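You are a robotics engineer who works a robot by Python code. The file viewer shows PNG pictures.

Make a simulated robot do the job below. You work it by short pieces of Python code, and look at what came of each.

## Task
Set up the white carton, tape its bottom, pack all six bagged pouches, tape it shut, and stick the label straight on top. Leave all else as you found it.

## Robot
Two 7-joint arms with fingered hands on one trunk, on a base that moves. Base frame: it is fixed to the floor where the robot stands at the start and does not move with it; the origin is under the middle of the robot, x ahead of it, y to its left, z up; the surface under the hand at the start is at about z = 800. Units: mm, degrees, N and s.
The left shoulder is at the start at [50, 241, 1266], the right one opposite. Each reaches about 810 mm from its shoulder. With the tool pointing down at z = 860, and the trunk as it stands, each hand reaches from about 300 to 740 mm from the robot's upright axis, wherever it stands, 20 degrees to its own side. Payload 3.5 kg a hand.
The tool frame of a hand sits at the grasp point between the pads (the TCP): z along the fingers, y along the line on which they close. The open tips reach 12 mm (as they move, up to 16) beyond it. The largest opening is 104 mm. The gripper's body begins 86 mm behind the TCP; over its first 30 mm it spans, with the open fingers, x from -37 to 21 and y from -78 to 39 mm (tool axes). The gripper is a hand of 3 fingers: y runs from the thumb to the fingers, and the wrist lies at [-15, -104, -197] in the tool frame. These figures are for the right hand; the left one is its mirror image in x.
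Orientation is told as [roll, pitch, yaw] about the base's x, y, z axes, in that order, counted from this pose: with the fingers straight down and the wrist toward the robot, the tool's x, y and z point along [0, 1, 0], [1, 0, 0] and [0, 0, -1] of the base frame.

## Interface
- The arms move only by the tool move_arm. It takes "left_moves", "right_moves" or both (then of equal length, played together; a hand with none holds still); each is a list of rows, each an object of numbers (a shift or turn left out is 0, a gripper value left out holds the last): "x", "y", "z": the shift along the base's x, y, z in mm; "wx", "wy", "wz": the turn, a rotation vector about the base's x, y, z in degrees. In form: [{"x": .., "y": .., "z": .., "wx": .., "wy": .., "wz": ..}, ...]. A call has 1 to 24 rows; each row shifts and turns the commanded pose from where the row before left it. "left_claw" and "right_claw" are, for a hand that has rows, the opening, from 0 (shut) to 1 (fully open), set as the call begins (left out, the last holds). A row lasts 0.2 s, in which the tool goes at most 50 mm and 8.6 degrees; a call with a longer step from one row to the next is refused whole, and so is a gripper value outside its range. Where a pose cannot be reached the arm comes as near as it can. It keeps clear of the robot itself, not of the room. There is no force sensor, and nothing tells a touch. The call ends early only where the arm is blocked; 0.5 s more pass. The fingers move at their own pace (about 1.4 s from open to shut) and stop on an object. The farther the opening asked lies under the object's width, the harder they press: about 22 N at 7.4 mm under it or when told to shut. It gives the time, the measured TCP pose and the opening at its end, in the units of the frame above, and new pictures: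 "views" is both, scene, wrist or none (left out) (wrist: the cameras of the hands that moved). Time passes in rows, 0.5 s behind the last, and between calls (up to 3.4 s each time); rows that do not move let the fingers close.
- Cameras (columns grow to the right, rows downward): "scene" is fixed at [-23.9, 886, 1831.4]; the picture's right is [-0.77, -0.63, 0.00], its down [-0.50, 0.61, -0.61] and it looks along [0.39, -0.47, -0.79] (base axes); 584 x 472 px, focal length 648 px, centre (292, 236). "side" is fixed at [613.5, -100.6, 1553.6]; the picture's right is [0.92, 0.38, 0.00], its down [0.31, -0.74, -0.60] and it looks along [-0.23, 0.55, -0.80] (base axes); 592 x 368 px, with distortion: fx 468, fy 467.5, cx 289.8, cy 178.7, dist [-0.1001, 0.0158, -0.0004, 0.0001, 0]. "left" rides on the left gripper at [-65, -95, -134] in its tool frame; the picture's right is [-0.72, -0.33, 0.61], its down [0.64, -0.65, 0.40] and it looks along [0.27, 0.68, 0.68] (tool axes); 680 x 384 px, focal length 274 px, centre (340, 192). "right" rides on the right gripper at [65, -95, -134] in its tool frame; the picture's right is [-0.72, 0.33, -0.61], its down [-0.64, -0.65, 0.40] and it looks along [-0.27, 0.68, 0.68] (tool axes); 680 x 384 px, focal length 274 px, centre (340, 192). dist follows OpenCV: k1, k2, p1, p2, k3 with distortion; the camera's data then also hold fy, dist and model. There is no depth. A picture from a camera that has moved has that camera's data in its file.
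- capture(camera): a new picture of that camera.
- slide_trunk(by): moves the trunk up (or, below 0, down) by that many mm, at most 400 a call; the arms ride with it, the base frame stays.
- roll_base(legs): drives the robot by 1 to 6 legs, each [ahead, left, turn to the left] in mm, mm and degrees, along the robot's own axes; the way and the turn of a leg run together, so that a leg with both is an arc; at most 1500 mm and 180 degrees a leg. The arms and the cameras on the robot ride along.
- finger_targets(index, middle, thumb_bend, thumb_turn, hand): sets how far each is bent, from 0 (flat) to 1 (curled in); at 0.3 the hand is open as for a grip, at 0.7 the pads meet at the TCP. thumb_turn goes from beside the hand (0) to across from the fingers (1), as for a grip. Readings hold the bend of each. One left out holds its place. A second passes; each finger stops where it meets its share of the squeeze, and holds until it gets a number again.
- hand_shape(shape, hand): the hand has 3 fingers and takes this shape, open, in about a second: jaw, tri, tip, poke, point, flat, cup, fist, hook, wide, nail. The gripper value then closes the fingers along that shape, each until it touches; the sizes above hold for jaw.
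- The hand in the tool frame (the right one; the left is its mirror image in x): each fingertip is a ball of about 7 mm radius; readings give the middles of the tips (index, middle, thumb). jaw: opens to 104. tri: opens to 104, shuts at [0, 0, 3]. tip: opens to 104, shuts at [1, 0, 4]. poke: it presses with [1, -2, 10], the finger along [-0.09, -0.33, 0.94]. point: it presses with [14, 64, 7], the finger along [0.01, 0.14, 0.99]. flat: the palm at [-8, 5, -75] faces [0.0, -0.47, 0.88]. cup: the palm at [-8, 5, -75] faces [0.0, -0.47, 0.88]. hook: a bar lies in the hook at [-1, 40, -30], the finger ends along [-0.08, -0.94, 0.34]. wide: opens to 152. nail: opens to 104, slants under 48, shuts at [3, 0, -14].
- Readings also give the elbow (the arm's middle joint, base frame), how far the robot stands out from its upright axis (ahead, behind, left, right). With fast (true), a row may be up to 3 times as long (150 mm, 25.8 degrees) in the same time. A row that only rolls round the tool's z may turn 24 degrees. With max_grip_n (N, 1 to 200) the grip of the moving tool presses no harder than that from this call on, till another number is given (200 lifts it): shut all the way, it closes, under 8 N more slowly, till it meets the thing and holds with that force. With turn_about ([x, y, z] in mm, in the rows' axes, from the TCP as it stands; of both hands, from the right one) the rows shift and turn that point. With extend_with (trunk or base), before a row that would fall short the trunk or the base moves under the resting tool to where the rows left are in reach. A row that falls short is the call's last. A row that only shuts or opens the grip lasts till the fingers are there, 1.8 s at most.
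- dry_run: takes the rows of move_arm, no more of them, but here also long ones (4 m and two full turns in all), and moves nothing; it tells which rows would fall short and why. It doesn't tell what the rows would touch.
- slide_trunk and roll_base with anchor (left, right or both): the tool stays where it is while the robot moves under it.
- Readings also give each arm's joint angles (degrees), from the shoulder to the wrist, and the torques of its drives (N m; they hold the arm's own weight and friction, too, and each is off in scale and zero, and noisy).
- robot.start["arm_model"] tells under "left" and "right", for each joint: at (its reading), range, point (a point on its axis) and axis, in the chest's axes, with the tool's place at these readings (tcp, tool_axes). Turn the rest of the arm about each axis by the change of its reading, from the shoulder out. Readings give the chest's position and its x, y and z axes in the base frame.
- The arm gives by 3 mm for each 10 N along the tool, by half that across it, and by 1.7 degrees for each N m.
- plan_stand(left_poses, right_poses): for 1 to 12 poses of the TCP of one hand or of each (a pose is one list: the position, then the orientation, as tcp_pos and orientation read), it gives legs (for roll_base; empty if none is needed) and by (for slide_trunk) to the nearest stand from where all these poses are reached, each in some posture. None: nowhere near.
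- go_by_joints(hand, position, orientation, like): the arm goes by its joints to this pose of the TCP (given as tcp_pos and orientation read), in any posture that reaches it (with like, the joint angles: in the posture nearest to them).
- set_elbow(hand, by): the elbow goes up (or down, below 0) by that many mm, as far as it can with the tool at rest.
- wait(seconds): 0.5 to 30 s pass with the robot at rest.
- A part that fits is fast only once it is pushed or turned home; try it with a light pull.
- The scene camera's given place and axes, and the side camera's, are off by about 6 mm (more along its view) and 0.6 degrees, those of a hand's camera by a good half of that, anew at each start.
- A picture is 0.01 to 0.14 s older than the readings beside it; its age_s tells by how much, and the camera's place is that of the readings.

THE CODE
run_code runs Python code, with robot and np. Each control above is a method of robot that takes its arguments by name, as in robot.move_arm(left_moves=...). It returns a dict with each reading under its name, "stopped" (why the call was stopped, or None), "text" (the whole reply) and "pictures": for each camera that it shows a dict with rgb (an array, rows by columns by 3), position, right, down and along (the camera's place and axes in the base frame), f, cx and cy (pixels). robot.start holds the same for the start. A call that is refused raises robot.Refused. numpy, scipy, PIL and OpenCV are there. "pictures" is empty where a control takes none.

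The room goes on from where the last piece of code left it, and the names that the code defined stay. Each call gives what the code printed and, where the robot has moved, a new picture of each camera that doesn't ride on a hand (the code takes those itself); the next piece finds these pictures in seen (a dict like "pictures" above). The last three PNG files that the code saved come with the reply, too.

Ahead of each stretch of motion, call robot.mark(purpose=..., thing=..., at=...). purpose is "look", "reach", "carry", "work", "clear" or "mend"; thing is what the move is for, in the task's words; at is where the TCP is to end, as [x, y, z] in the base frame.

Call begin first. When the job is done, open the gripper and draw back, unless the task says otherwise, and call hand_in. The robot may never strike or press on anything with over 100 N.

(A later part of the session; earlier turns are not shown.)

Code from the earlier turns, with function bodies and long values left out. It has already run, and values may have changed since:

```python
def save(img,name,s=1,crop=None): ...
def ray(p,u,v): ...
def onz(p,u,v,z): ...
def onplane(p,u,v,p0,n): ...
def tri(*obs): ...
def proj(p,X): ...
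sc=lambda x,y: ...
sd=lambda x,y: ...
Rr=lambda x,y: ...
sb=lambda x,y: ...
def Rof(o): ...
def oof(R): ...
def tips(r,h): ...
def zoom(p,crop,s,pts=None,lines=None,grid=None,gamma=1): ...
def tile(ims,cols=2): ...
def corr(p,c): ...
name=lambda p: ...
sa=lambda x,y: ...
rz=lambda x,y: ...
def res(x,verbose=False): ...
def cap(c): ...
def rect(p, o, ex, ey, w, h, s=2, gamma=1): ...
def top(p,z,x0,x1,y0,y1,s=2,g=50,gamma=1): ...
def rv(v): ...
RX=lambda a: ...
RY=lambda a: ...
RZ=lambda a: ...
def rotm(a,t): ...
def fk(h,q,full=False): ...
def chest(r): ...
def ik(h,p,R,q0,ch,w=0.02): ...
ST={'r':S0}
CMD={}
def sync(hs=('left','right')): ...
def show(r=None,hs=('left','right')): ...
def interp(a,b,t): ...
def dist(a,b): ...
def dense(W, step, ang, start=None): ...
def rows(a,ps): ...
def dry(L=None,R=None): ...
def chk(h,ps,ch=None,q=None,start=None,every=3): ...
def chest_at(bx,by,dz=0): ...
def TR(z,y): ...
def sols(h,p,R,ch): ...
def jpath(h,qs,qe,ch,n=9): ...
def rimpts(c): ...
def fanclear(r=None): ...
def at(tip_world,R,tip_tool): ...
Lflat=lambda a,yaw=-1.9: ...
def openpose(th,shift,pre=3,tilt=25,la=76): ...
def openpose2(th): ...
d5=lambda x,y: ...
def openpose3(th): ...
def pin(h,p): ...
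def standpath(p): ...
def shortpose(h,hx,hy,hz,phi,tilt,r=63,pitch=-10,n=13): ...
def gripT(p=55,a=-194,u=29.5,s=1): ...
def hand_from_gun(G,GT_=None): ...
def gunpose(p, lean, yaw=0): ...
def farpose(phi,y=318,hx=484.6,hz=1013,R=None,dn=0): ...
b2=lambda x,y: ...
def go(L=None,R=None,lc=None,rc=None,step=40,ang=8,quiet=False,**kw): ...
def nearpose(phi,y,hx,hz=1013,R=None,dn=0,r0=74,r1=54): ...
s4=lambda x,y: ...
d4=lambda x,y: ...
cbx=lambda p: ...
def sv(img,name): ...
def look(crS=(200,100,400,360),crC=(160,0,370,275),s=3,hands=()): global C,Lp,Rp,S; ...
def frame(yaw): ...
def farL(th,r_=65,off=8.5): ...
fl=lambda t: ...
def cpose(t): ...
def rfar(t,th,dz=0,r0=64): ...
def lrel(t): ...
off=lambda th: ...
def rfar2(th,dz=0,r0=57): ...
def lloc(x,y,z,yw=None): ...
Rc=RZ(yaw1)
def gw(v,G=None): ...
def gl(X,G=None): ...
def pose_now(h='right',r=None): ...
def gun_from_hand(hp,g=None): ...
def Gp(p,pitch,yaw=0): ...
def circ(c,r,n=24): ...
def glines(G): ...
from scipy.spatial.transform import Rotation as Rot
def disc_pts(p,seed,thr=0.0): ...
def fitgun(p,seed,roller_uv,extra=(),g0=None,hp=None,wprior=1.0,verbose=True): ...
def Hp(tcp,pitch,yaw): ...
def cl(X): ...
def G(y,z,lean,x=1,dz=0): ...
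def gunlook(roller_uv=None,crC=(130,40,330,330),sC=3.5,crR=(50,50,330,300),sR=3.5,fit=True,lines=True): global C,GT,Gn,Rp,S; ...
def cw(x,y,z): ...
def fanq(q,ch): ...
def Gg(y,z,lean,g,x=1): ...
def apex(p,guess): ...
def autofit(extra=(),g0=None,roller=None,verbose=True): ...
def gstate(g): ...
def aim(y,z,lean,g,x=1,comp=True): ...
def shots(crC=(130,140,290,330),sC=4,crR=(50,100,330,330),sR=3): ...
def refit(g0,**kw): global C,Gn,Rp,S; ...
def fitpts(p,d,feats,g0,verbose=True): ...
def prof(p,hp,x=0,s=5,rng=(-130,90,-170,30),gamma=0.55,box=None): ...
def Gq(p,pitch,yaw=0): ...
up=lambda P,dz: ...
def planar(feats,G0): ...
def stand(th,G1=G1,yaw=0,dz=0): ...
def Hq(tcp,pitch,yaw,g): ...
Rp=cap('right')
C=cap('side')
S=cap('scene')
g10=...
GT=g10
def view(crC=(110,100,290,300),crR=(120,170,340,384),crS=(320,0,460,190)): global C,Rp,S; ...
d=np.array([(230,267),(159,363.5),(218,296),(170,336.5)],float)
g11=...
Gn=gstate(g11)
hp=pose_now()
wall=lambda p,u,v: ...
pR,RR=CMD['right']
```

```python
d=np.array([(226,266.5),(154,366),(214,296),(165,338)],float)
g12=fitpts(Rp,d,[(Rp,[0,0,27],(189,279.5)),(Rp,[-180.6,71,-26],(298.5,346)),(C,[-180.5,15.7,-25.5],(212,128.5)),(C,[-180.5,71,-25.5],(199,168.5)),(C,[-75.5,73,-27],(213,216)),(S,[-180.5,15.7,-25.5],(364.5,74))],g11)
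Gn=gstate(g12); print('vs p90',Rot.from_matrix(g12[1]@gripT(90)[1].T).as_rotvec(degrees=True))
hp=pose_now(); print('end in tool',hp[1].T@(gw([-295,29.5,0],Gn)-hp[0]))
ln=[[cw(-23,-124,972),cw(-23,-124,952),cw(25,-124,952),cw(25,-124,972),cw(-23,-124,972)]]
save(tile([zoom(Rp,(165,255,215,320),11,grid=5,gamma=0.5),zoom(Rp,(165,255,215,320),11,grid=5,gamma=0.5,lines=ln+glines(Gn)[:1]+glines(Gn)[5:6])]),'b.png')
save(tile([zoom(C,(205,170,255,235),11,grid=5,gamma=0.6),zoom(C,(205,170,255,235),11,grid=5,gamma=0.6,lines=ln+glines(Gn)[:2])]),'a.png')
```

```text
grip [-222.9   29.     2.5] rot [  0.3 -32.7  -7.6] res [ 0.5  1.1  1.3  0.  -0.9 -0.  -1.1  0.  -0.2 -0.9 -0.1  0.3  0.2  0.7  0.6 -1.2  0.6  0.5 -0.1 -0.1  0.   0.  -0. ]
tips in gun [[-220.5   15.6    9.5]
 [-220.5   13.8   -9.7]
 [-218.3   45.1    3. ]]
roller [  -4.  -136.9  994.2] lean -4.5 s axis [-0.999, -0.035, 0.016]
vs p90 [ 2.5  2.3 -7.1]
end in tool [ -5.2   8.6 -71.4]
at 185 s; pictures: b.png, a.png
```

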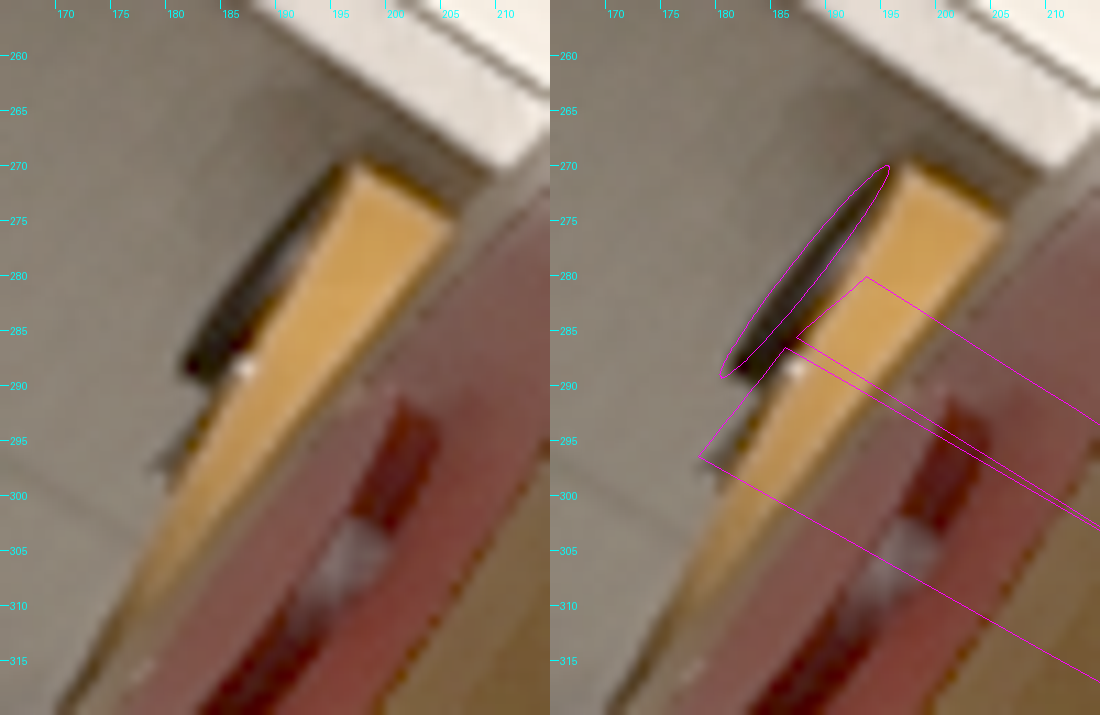

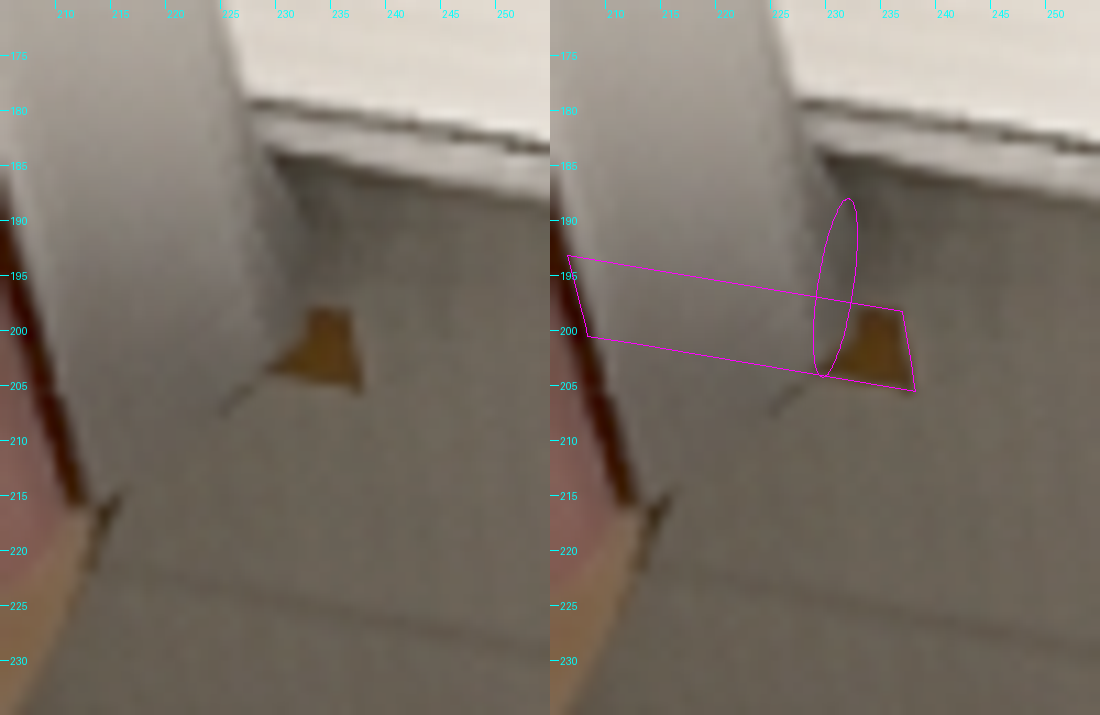

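```python
gh=interp(GT,g12,0.6)
path=[aim(-135,1006,-4.5,g12,x=3),aim(-133,1017,-4.5,g12,x=3),aim(-119,1025,-6,gh,x=2),aim(-104,1023,-5,gh,x=2),aim(-60,1023,-2,gh,x=2)]
for p in path: print(cl(p[0]),oof(p[1]))
print(cl(CMD['right'][0]))
go(R=path,step=12); print(ST['r']['right_fingertips'])
view(crC=(130,40,330,240))
```

```text
[   0.5 -181.4 1228.9] [ -2.  -11.6  98.7]
[   0.5 -179.4 1239.9] [ -2.  -11.6  98.7]
[  -1.1 -170.9 1247.1] [ -1.6 -10.   99.4]
[  -1.1 -152.1 1246. ] [-1.6 -9.  99.4]
[  -1.1  -96.5 1248.2] [-1.7 -6.  99.4]
[  -3.  -182.2 1215.3]
t 187.7 stopped: None base [-84.1, 471.2, 0.2] chest [-64.8, 471.0, 1328.1]
  right [ 357.4  256.6 1246. ] [-1.6, -6.6, 99.6] gap 13.0 bend [0.66, 0.66, 0.62, 1.0] err [-0.1  0.8 -2.2] [0.6 0.2 0.2] 
    q [74.6, 45.3, -40.5, 88.8, 112.9, -100.1, -51.3] tq [14.5, 0.94, 6.0, 1.61, 0.79, 0.71, 0.09] elb [179.3, 31.4, 1279.0]
[[7.5, 11.8, 3.9], [-11.2, 13.3, 3.7], [1.8, -17.0, 2.3]]
at 188 s; pictures: scene, side, b.png, c.png, a.png
```

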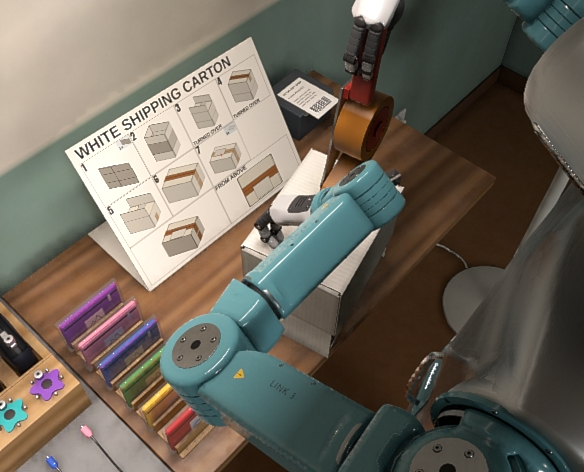

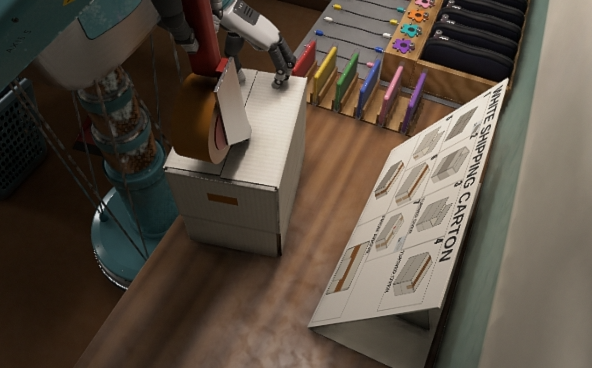

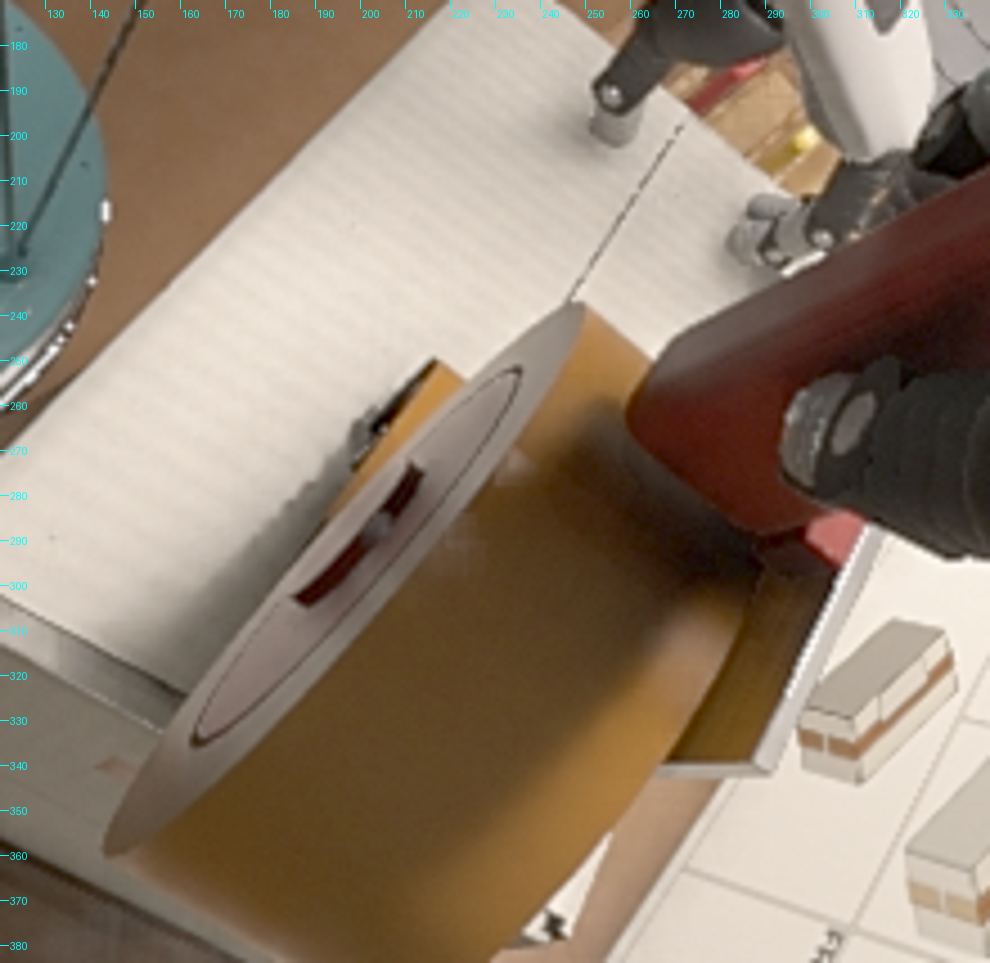

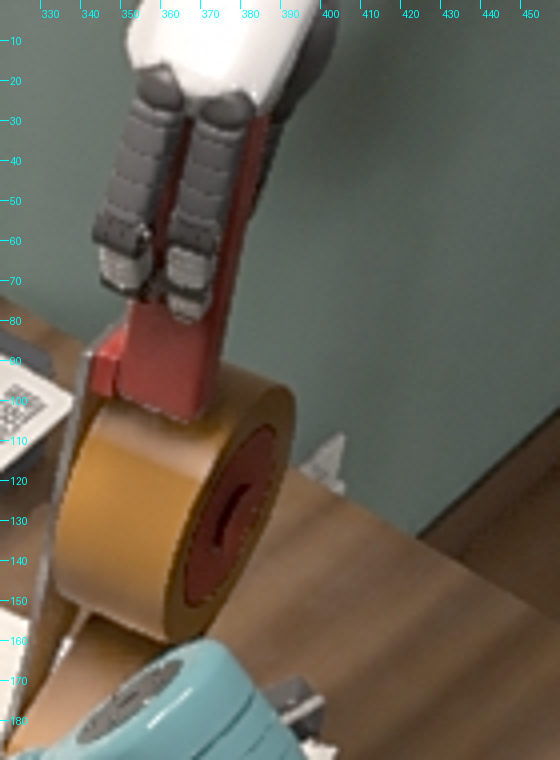

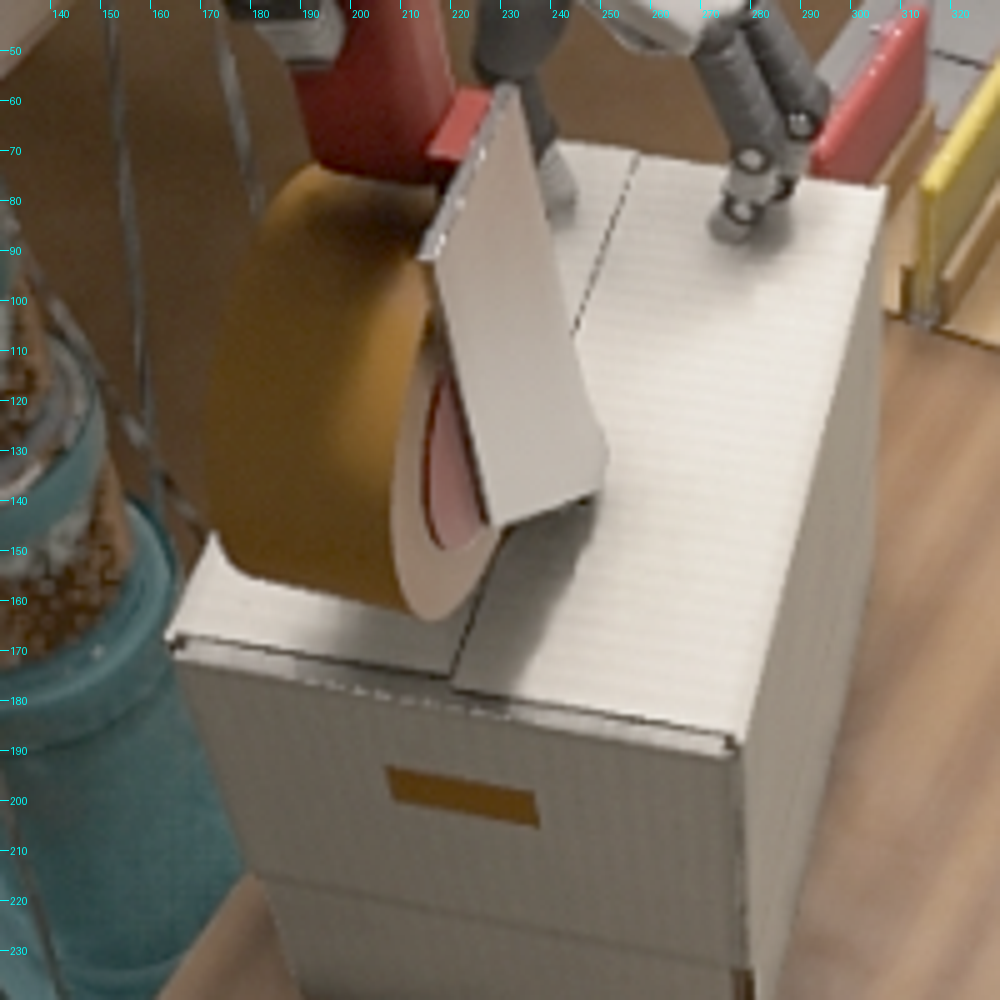

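```python
Lp=cap('left')
d=np.array([(236,252),(163,335.5),(222,280),(182,300)],float)
g13=fitpts(Rp,d,[(Rp,[0,0,27],(208.5,258.5)),(Rp,[-180.6,71,-26],(289.5,340)),(C,[-180.5,15.7,-25.5],(231,57.5)),(C,[-180.5,71,-25.5],(215.5,91.5)),(C,[-75.5,73,-27],(228.5,145)),(S,[-180.5,15.7,-25.5],(341.5,89))],GT)
Gn=gstate(g13); print('vs p90',Rot.from_matrix(g13[1]@gripT(90)[1].T).as_rotvec(degrees=True))
hp=pose_now(); print('end in tool',hp[1].T@(gw([-295,29.5,0],Gn)-hp[0]))
save(zoom(Rp,(180,240,230,300),14,grid=5,gamma=0.6),'b.png')
save(zoom(Lp,(480,0,680,160),6,grid=10,gamma=0.6),'a.png')
```

```text
grip [-223.4   27.9    2.6] rot [ -2.6 -32.6   1.3] res [ 0.2  0.1  1.2  2.5 -0.5 -1.2 -0.1  0.1  0.6 -1.  -0.4  0.7 -0.8  1.1 -0.3 -0.4  0.9  0.7  0.1 -0.2 -0.1  0.  -0. ]
tips in gun [[-219.1   16.5   10.5]
 [-220.    14.1   -8.1]
 [-221.2   45.     3.4]]
roller [   1.5  -40.4 1027.8] lean -7.2 s axis [-0.997, 0.074, 0.019]
vs p90 [-2.8  2.4  0.5]
end in tool [ -5.4  -2.4 -71.4]
at 188 s; pictures: b.png, a.png
```

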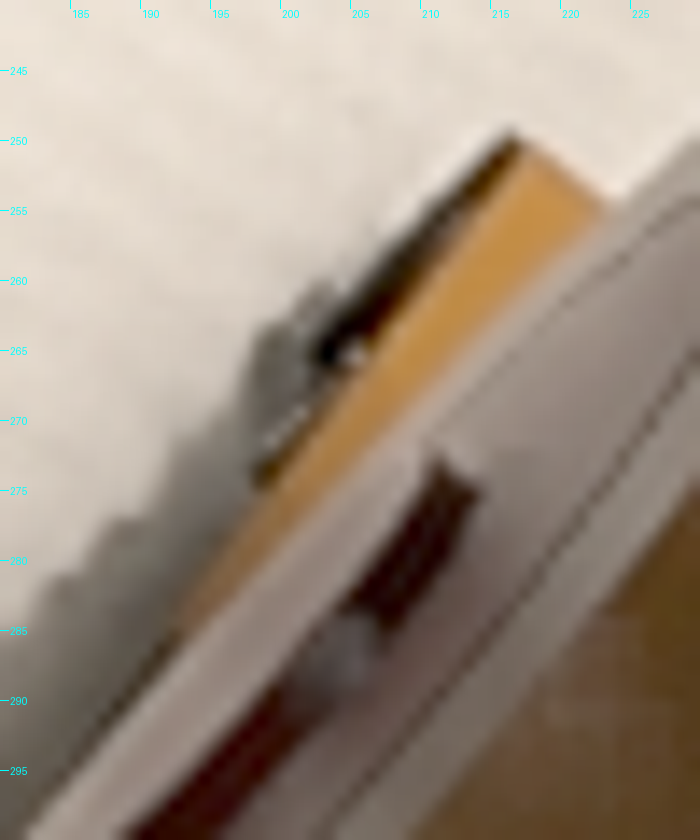

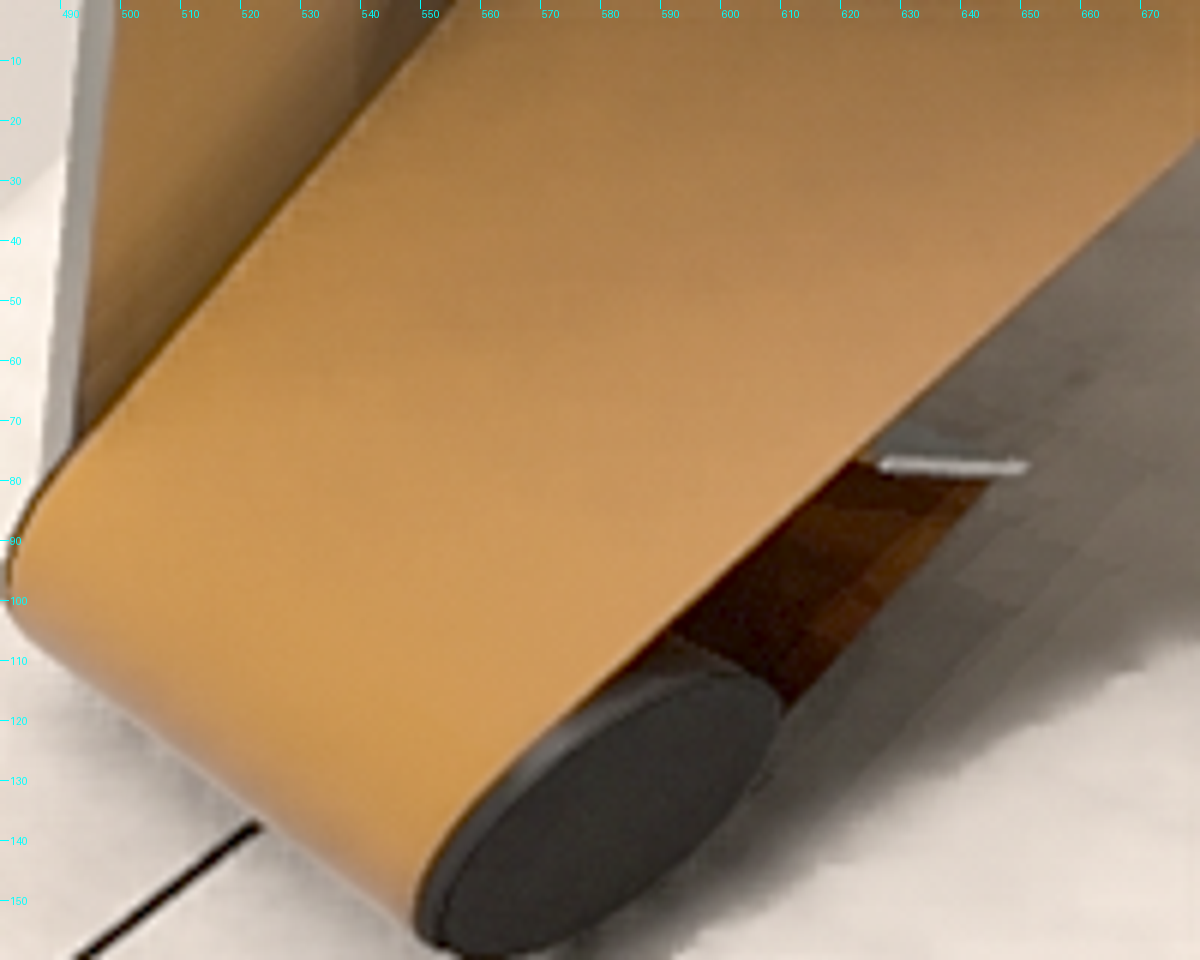

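```python
gF=interp(g10,g13,0.5); gS=g12
back=[aim(-55,1036,-8,gF),aim(-135,1036,-12,gF),aim(-158,1015,-12,gF),aim(-154,950,-12,gF),aim(-146,938,-12,gF)]
on=[aim(-136,941,-12,gF,x=2),aim(-136,947,-8,interp(gF,gS,0.5),x=2),aim(-135,953,-4.5,gS,x=2),aim(-131,961,-4.5,gS,x=2),aim(-131,990,-2,gS,x=2)]
for p in back+on: print(cl(p[0]),oof(p[1]))
dry(R=back+on)
```

```text
[  -2.3 -114.  1256.6] [ -1.9  -7.4 102.2]
[  -2.3 -209.  1252. ] [ -1.9 -11.4 102.2]
[  -2.3 -232.  1231. ] [ -1.9 -11.4 102.2]
[  -2.3 -228.  1166. ] [ -1.9 -11.4 102.2]
[  -2.3 -220.  1154. ] [ -1.9 -11.4 102.2]
[  -1.3 -210.  1157. ] [ -1.9 -11.4 102.2]
[  -0.9 -195.4 1167.2] [ -1.9 -11.3 100.4]
[  -0.5 -181.4 1175.9] [ -2.  -11.6  98.7]
[  -0.5 -177.4 1183.9] [ -2.  -11.6  98.7]
[  -0.5 -167.8 1214.7] [-2.1 -9.1 98.7]
every row is in reach
right fingertips at the last pose, as now bent (base frame): [[363.0, 197.0, 1211.0], [381.0, 201.0, 1211.0], [373.0, 169.0, 1207.0]]
at 188 s; pictures: scene, side
```

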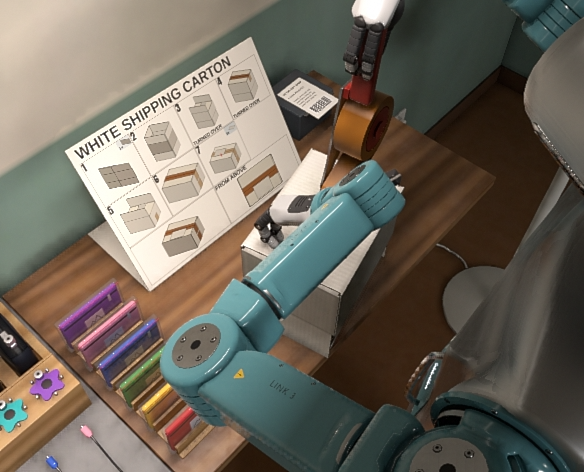

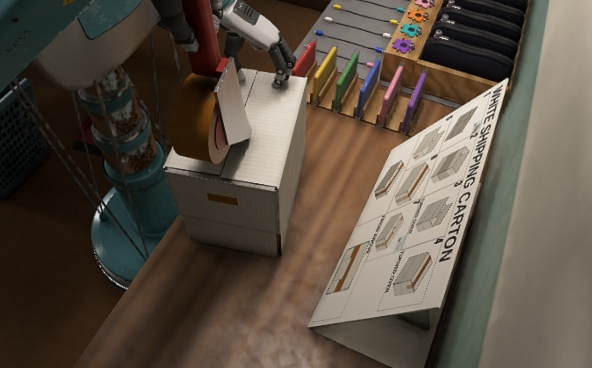

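```python
robot.mark(purpose='mend',thing='tape on the bottom seam',at=[float(x) for x in back[-1][0]])
go(R=back,step=35,quiet=True)
robot.mark(purpose='work',thing='tape on the bottom seam',at=[float(x) for x in on[-1][0]])
go(R=on,step=12); print(ST['r']['right_fingertips'])
view()
```

```text
t 192.1 stopped: None base [-84.1, 471.2, 0.2] chest [-64.5, 471.8, 1328.2]
  right [ 372.1  184.5 1213. ] [-2.1, -9.2, 98.8] gap 14.3 bend [0.65, 0.64, 0.62, 1.0] err [ 0.3 -1.4 -1.7] [ 0.1 -0.   0.1] 
    q [76.9, 55.0, -51.6, 79.3, 120.8, -97.4, -68.5] tq [14.76, 0.78, 6.29, 0.54, 1.58, 0.61, -0.01] elb [144.4, -3.0, 1290.1]
[[5.8, 13.4, 4.0], [-10.9, 13.9, 4.7], [0.3, -17.0, 1.5]]
at 192 s; pictures: scene, side, b.png, c.png, a.png
```

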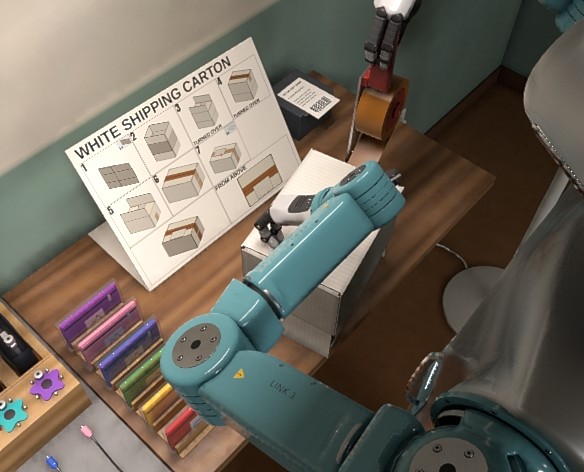

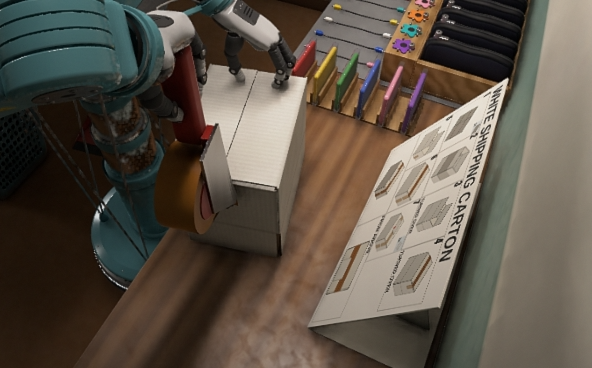

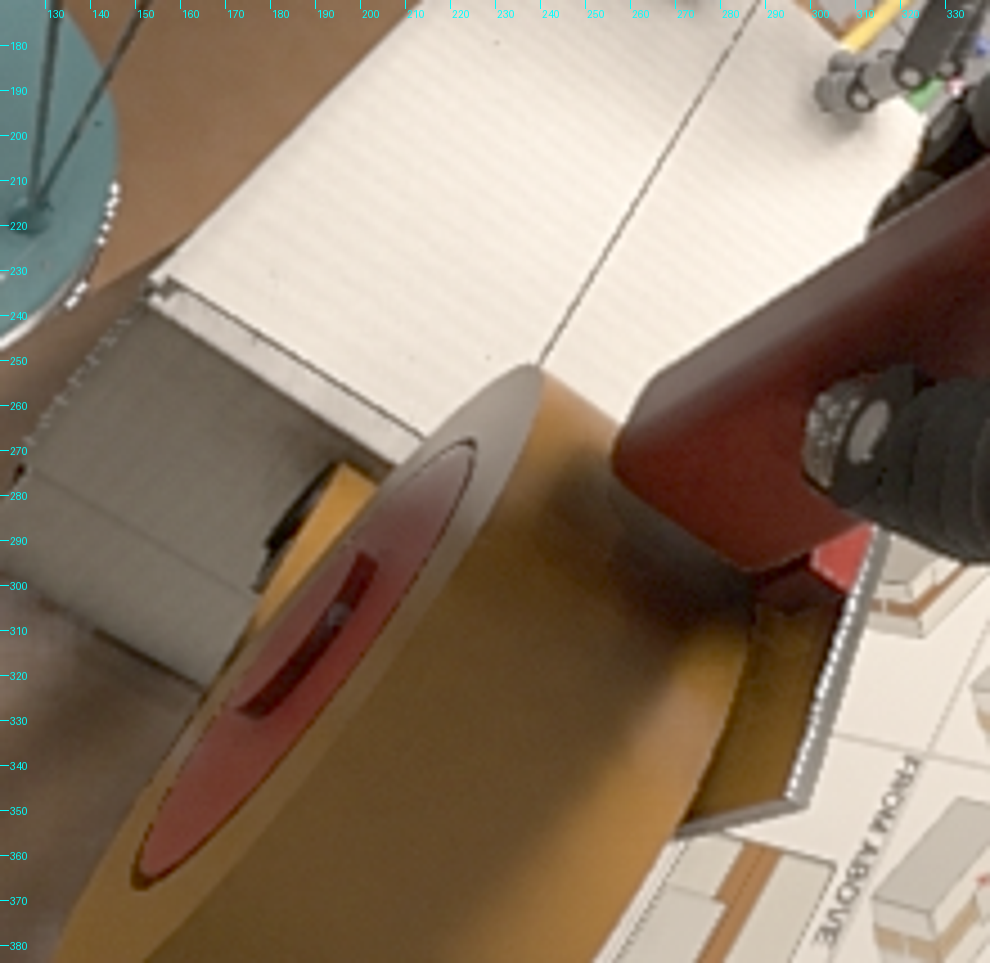

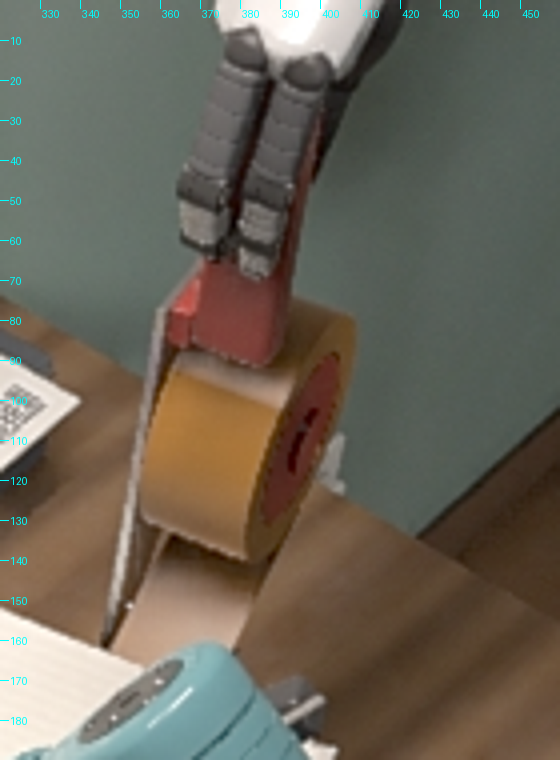

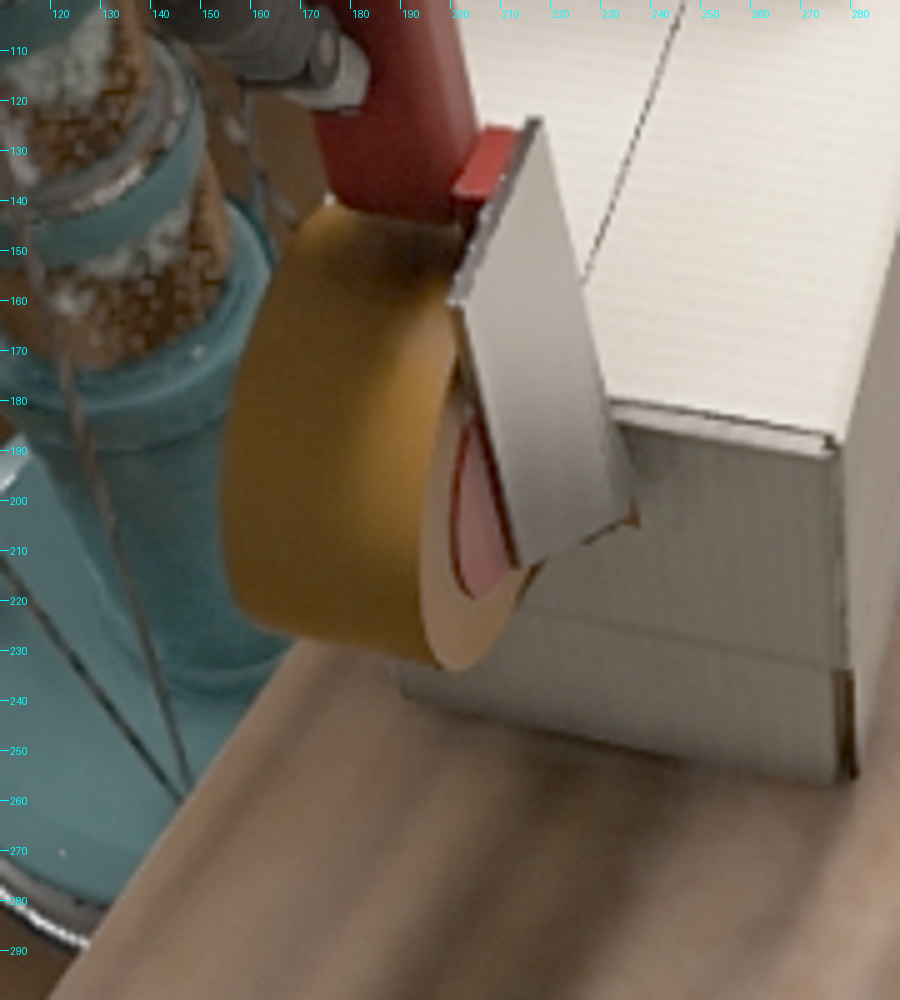

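```python
d=np.array([(225,268),(150,367),(213,297),(162,338)],float)
g14=fitpts(Rp,d,[(Rp,[0,0,27],(187,282)),(Rp,[-180.6,71,-26],(297.5,348.5)),(C,[-180.5,15.7,-25.5],(216.5,124)),(C,[-180.5,71,-25.5],(201.5,161)),(C,[-75.5,73,-27],(214,213.5)),(S,[-180.5,15.7,-25.5],(360.5,77))],g12)
Gn=gstate(g14); print('vs p90',Rot.from_matrix(g14[1]@gripT(90)[1].T).as_rotvec(degrees=True))
hp=pose_now(); print('end in tool',hp[1].T@(gw([-295,29.5,0],Gn)-hp[0]))
save(tile([zoom(Rp,(165,255,215,320),11,grid=5,gamma=0.5),zoom(Rp,(165,255,215,320),11,grid=5,gamma=0.5,lines=ln+glines(Gn)[:1]+glines(Gn)[5:6])]),'b.png')
save(zoom(Rp,(340,130,480,240),8,grid=10,gamma=0.45),'a.png')
Lp=cap('left'); save(zoom(Lp,(480,0,680,160),5,grid=10,gamma=0.6),'c.png')
```

```text
grip [-223.9   29.2    2.4] rot [ -1.6 -32.   -7.9] res [ 0.4  0.9  1.7  0.7 -0.7 -0.5 -0.8  0.9 -0.2 -1.  -1.4  0.1 -0.9  0.2  0.6  1.1  1.2  0.1 -0.2 -0.  -0.   0.  -0. ]
tips in gun [[-221.5   15.3    7.9]
 [-221.7   15.    -8.9]
 [-220.1   45.8    2.8]]
roller [  -0.2 -135.1  989.8] lean -1.3 s axis [-1.0, 0.027, 0.014]
vs p90 [ 0.8  3.  -7.9]
end in tool [ -6.    9.6 -70.2]
at 192 s; pictures: b.png, a.png, c.png
```

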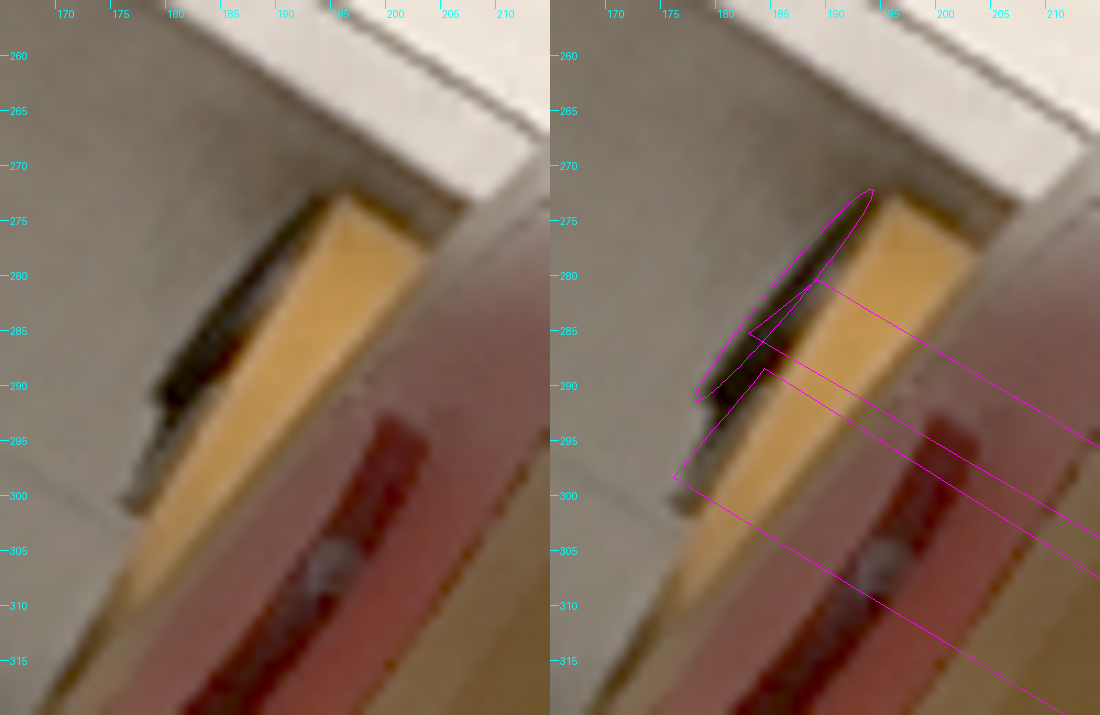

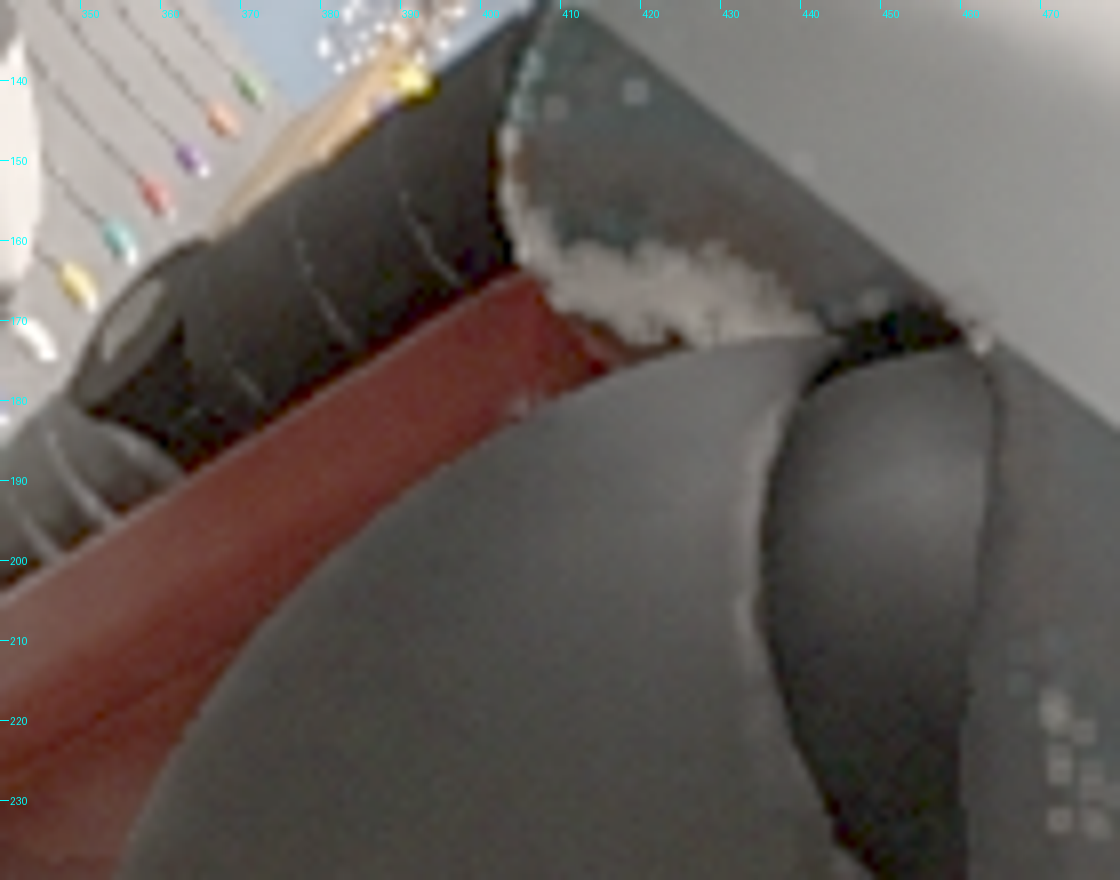

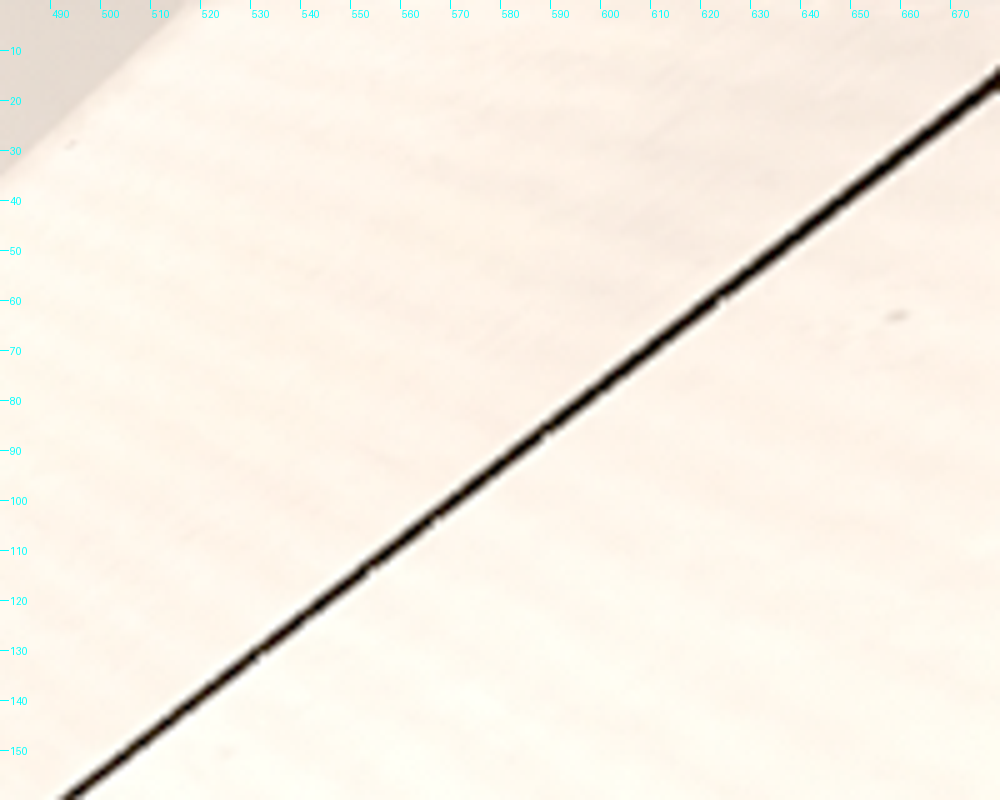

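```python
gS=g14
path=[aim(-129,994,0,gS,x=2),aim(-127,1000,1,gS,x=2)]
go(R=path,step=6); print(ST['r']['right_fingertips'])
view()
```

```text
t 193.3 stopped: None base [-84.1, 471.2, 0.2] chest [-64.4, 471.7, 1328.2]
  right [ 369.1  199.9 1225.3] [-2.9, -6.5, 100.3] gap 14.4 bend [0.66, 0.64, 0.61, 1.0] err [ 0.2 -1.3 -2.1] [-0.4 -0.1 -0.2] 
    q [79.1, 53.6, -51.8, 82.3, 119.0, -97.7, -65.4] tq [14.92, -0.07, 6.02, 1.8, 1.75, 1.0, 0.07] elb [153.3, 0.0, 1298.5]
[[5.8, 13.4, 4.0], [-10.9, 13.9, 4.7], [-0.2, -17.3, 2.8]]
at 193 s; pictures: scene, side, b.png, c.png, a.png
```

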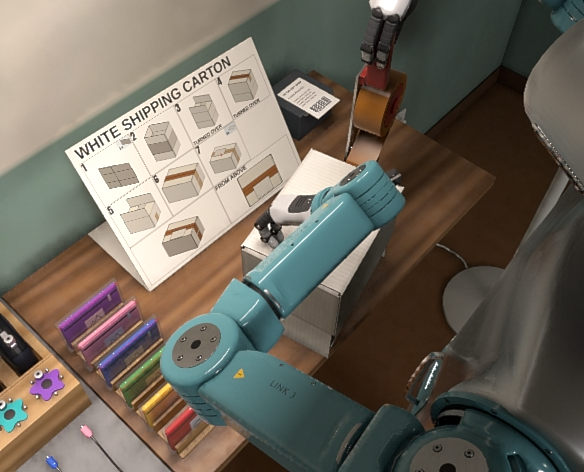

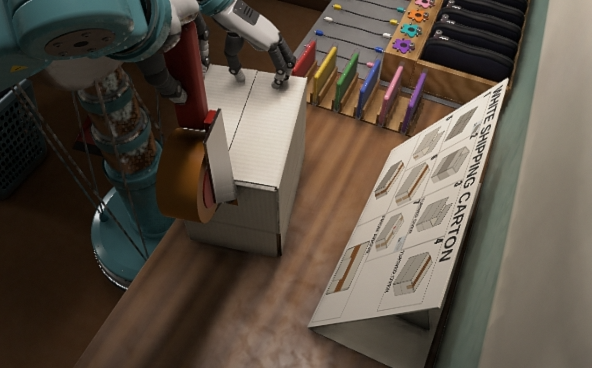

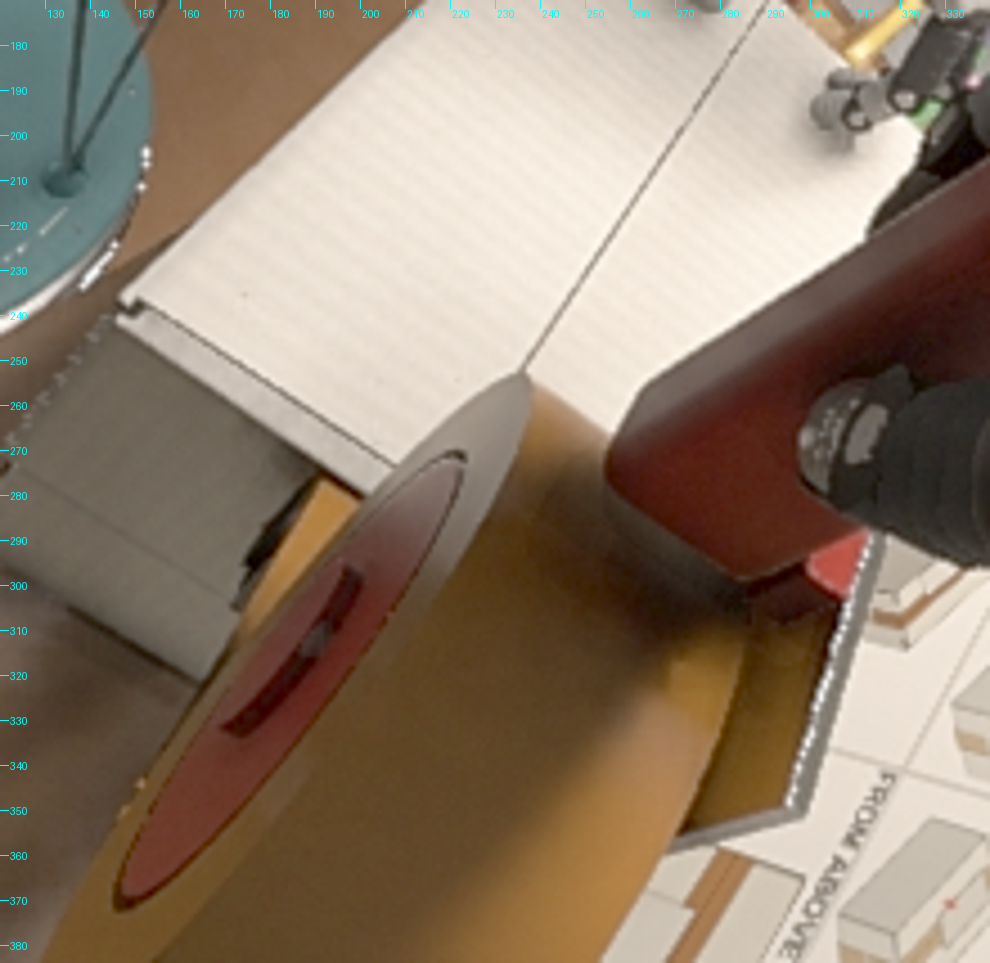

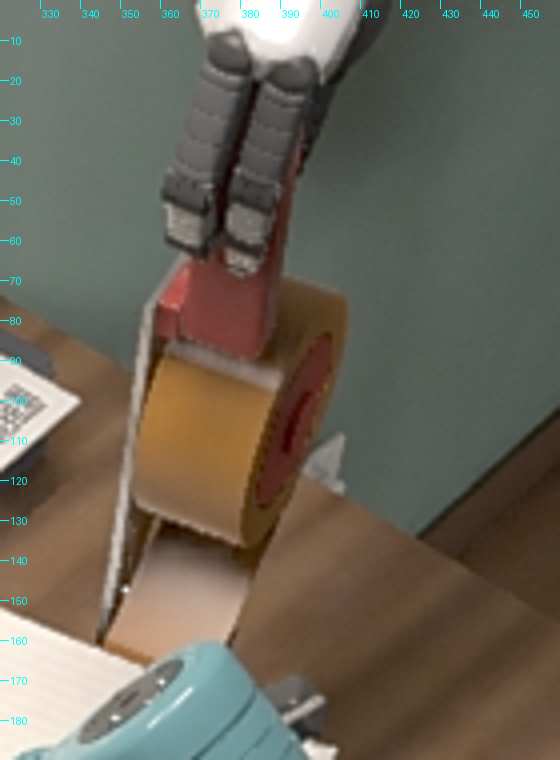

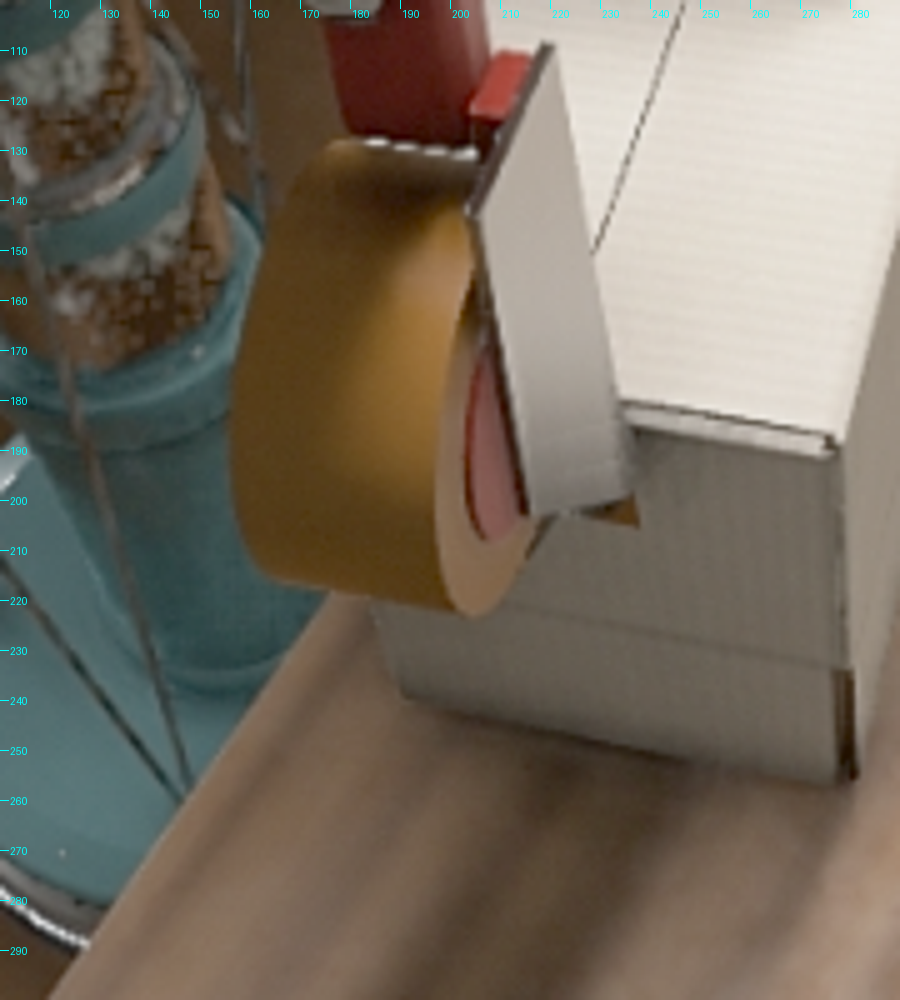

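```python
d=np.array([(223,270.5),(146,372.5)],float)
g15=fitpts(Rp,d,[(Rp,[0,0,27],(182,286.5)),(Rp,[-180.6,71,-26],(297,350)),(C,[-180.5,15.7,-25.5],(219.5,109)),(C,[-180.5,71,-25.5],(204,143)),(C,[-75.5,73,-27],(216,203)),(S,[-180.5,15.7,-25.5],(358,76))],g14)
Gn=gstate(g15); print('vs p90',Rot.from_matrix(g15[1]@gripT(90)[1].T).as_rotvec(degrees=True))
gS=g15; gT=interp(gF,g15,0.75)
path=[aim(-128,1008,4,gS,x=2),aim(-126,1015,8,gS,x=2),aim(-121,1020,12,gS,x=2),aim(-112,1022.5,15,gT,x=2),aim(-90,1022.5,18,gT,x=2),aim(-55,1022.5,18,gT,x=2)]
for p in path: print(cl(p[0]),oof(p[1]))
go(R=path,step=14); print(ST['r']['right_fingertips'])
view(crC=(130,20,330,240))
Lp=cap('left'); save(zoom(Lp,(400,0,680,200),4,grid=10,gamma=0.6),'c.png')
```

```text
grip [-223.    27.9    3.7] rot [ -1.9 -32.2  -9.6] res [ 0.4  0.6 -0.4 -0.1 -0.5  0.  -0.2 -1.2  0.3 -0.3  0.3  1.3 -0.5 -0.7 -0.2  0.1  0.1  0.2  0.  -0.  -0. ]
tips in gun [[-221.1   13.9    9.1]
 [-221.2   13.6   -7.6]
 [-217.4   44.5    3.6]]
roller [   3.9 -137.7 1001.1] lean 3.1 s axis [-1.0, -0.001, -0.003]
vs p90 [ 1.1  2.7 -9.5]
[  -1.7 -140.3 1235.4] [ -2.7  -5.6 100.2]
[  -1.7 -122.6 1242.7] [ -2.8  -1.6 100.2]
[  -1.7 -101.9 1247. ] [ -2.9   2.4 100.2]
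[  -1.6  -81.2 1248.3] [ -2.6   8.  100.7]
[  -1.6  -47.6 1246.4] [ -2.6  11.  100.7]
[  -1.6  -12.6 1246.4] [ -2.6  11.  100.7]
t 196.5 stopped: None base [-84.1, 471.2, 0.2] chest [-66.0, 472.7, 1330.8]
  right [ 339.9  338.3 1246.1] [-2.4, 10.9, 100.6] gap 14.4 bend [0.65, 0.66, 0.61, 1.0] err [-1.   0.3 -0.3] [ 0.   0.2 -0.1] 
    q [89.4, 36.0, -60.1, 97.2, 105.6, -96.0, -36.4] tq [12.92, 0.08, 5.04, 0.39, 0.36, 0.57, 0.03] elb [217.4, 73.9, 1329.7]
[[4.8, 13.2, 4.6], [-10.8, 12.8, 3.4], [1.6, -17.9, 3.5]]
at 197 s; pictures: scene, side, b.png, a.png, c.png
```

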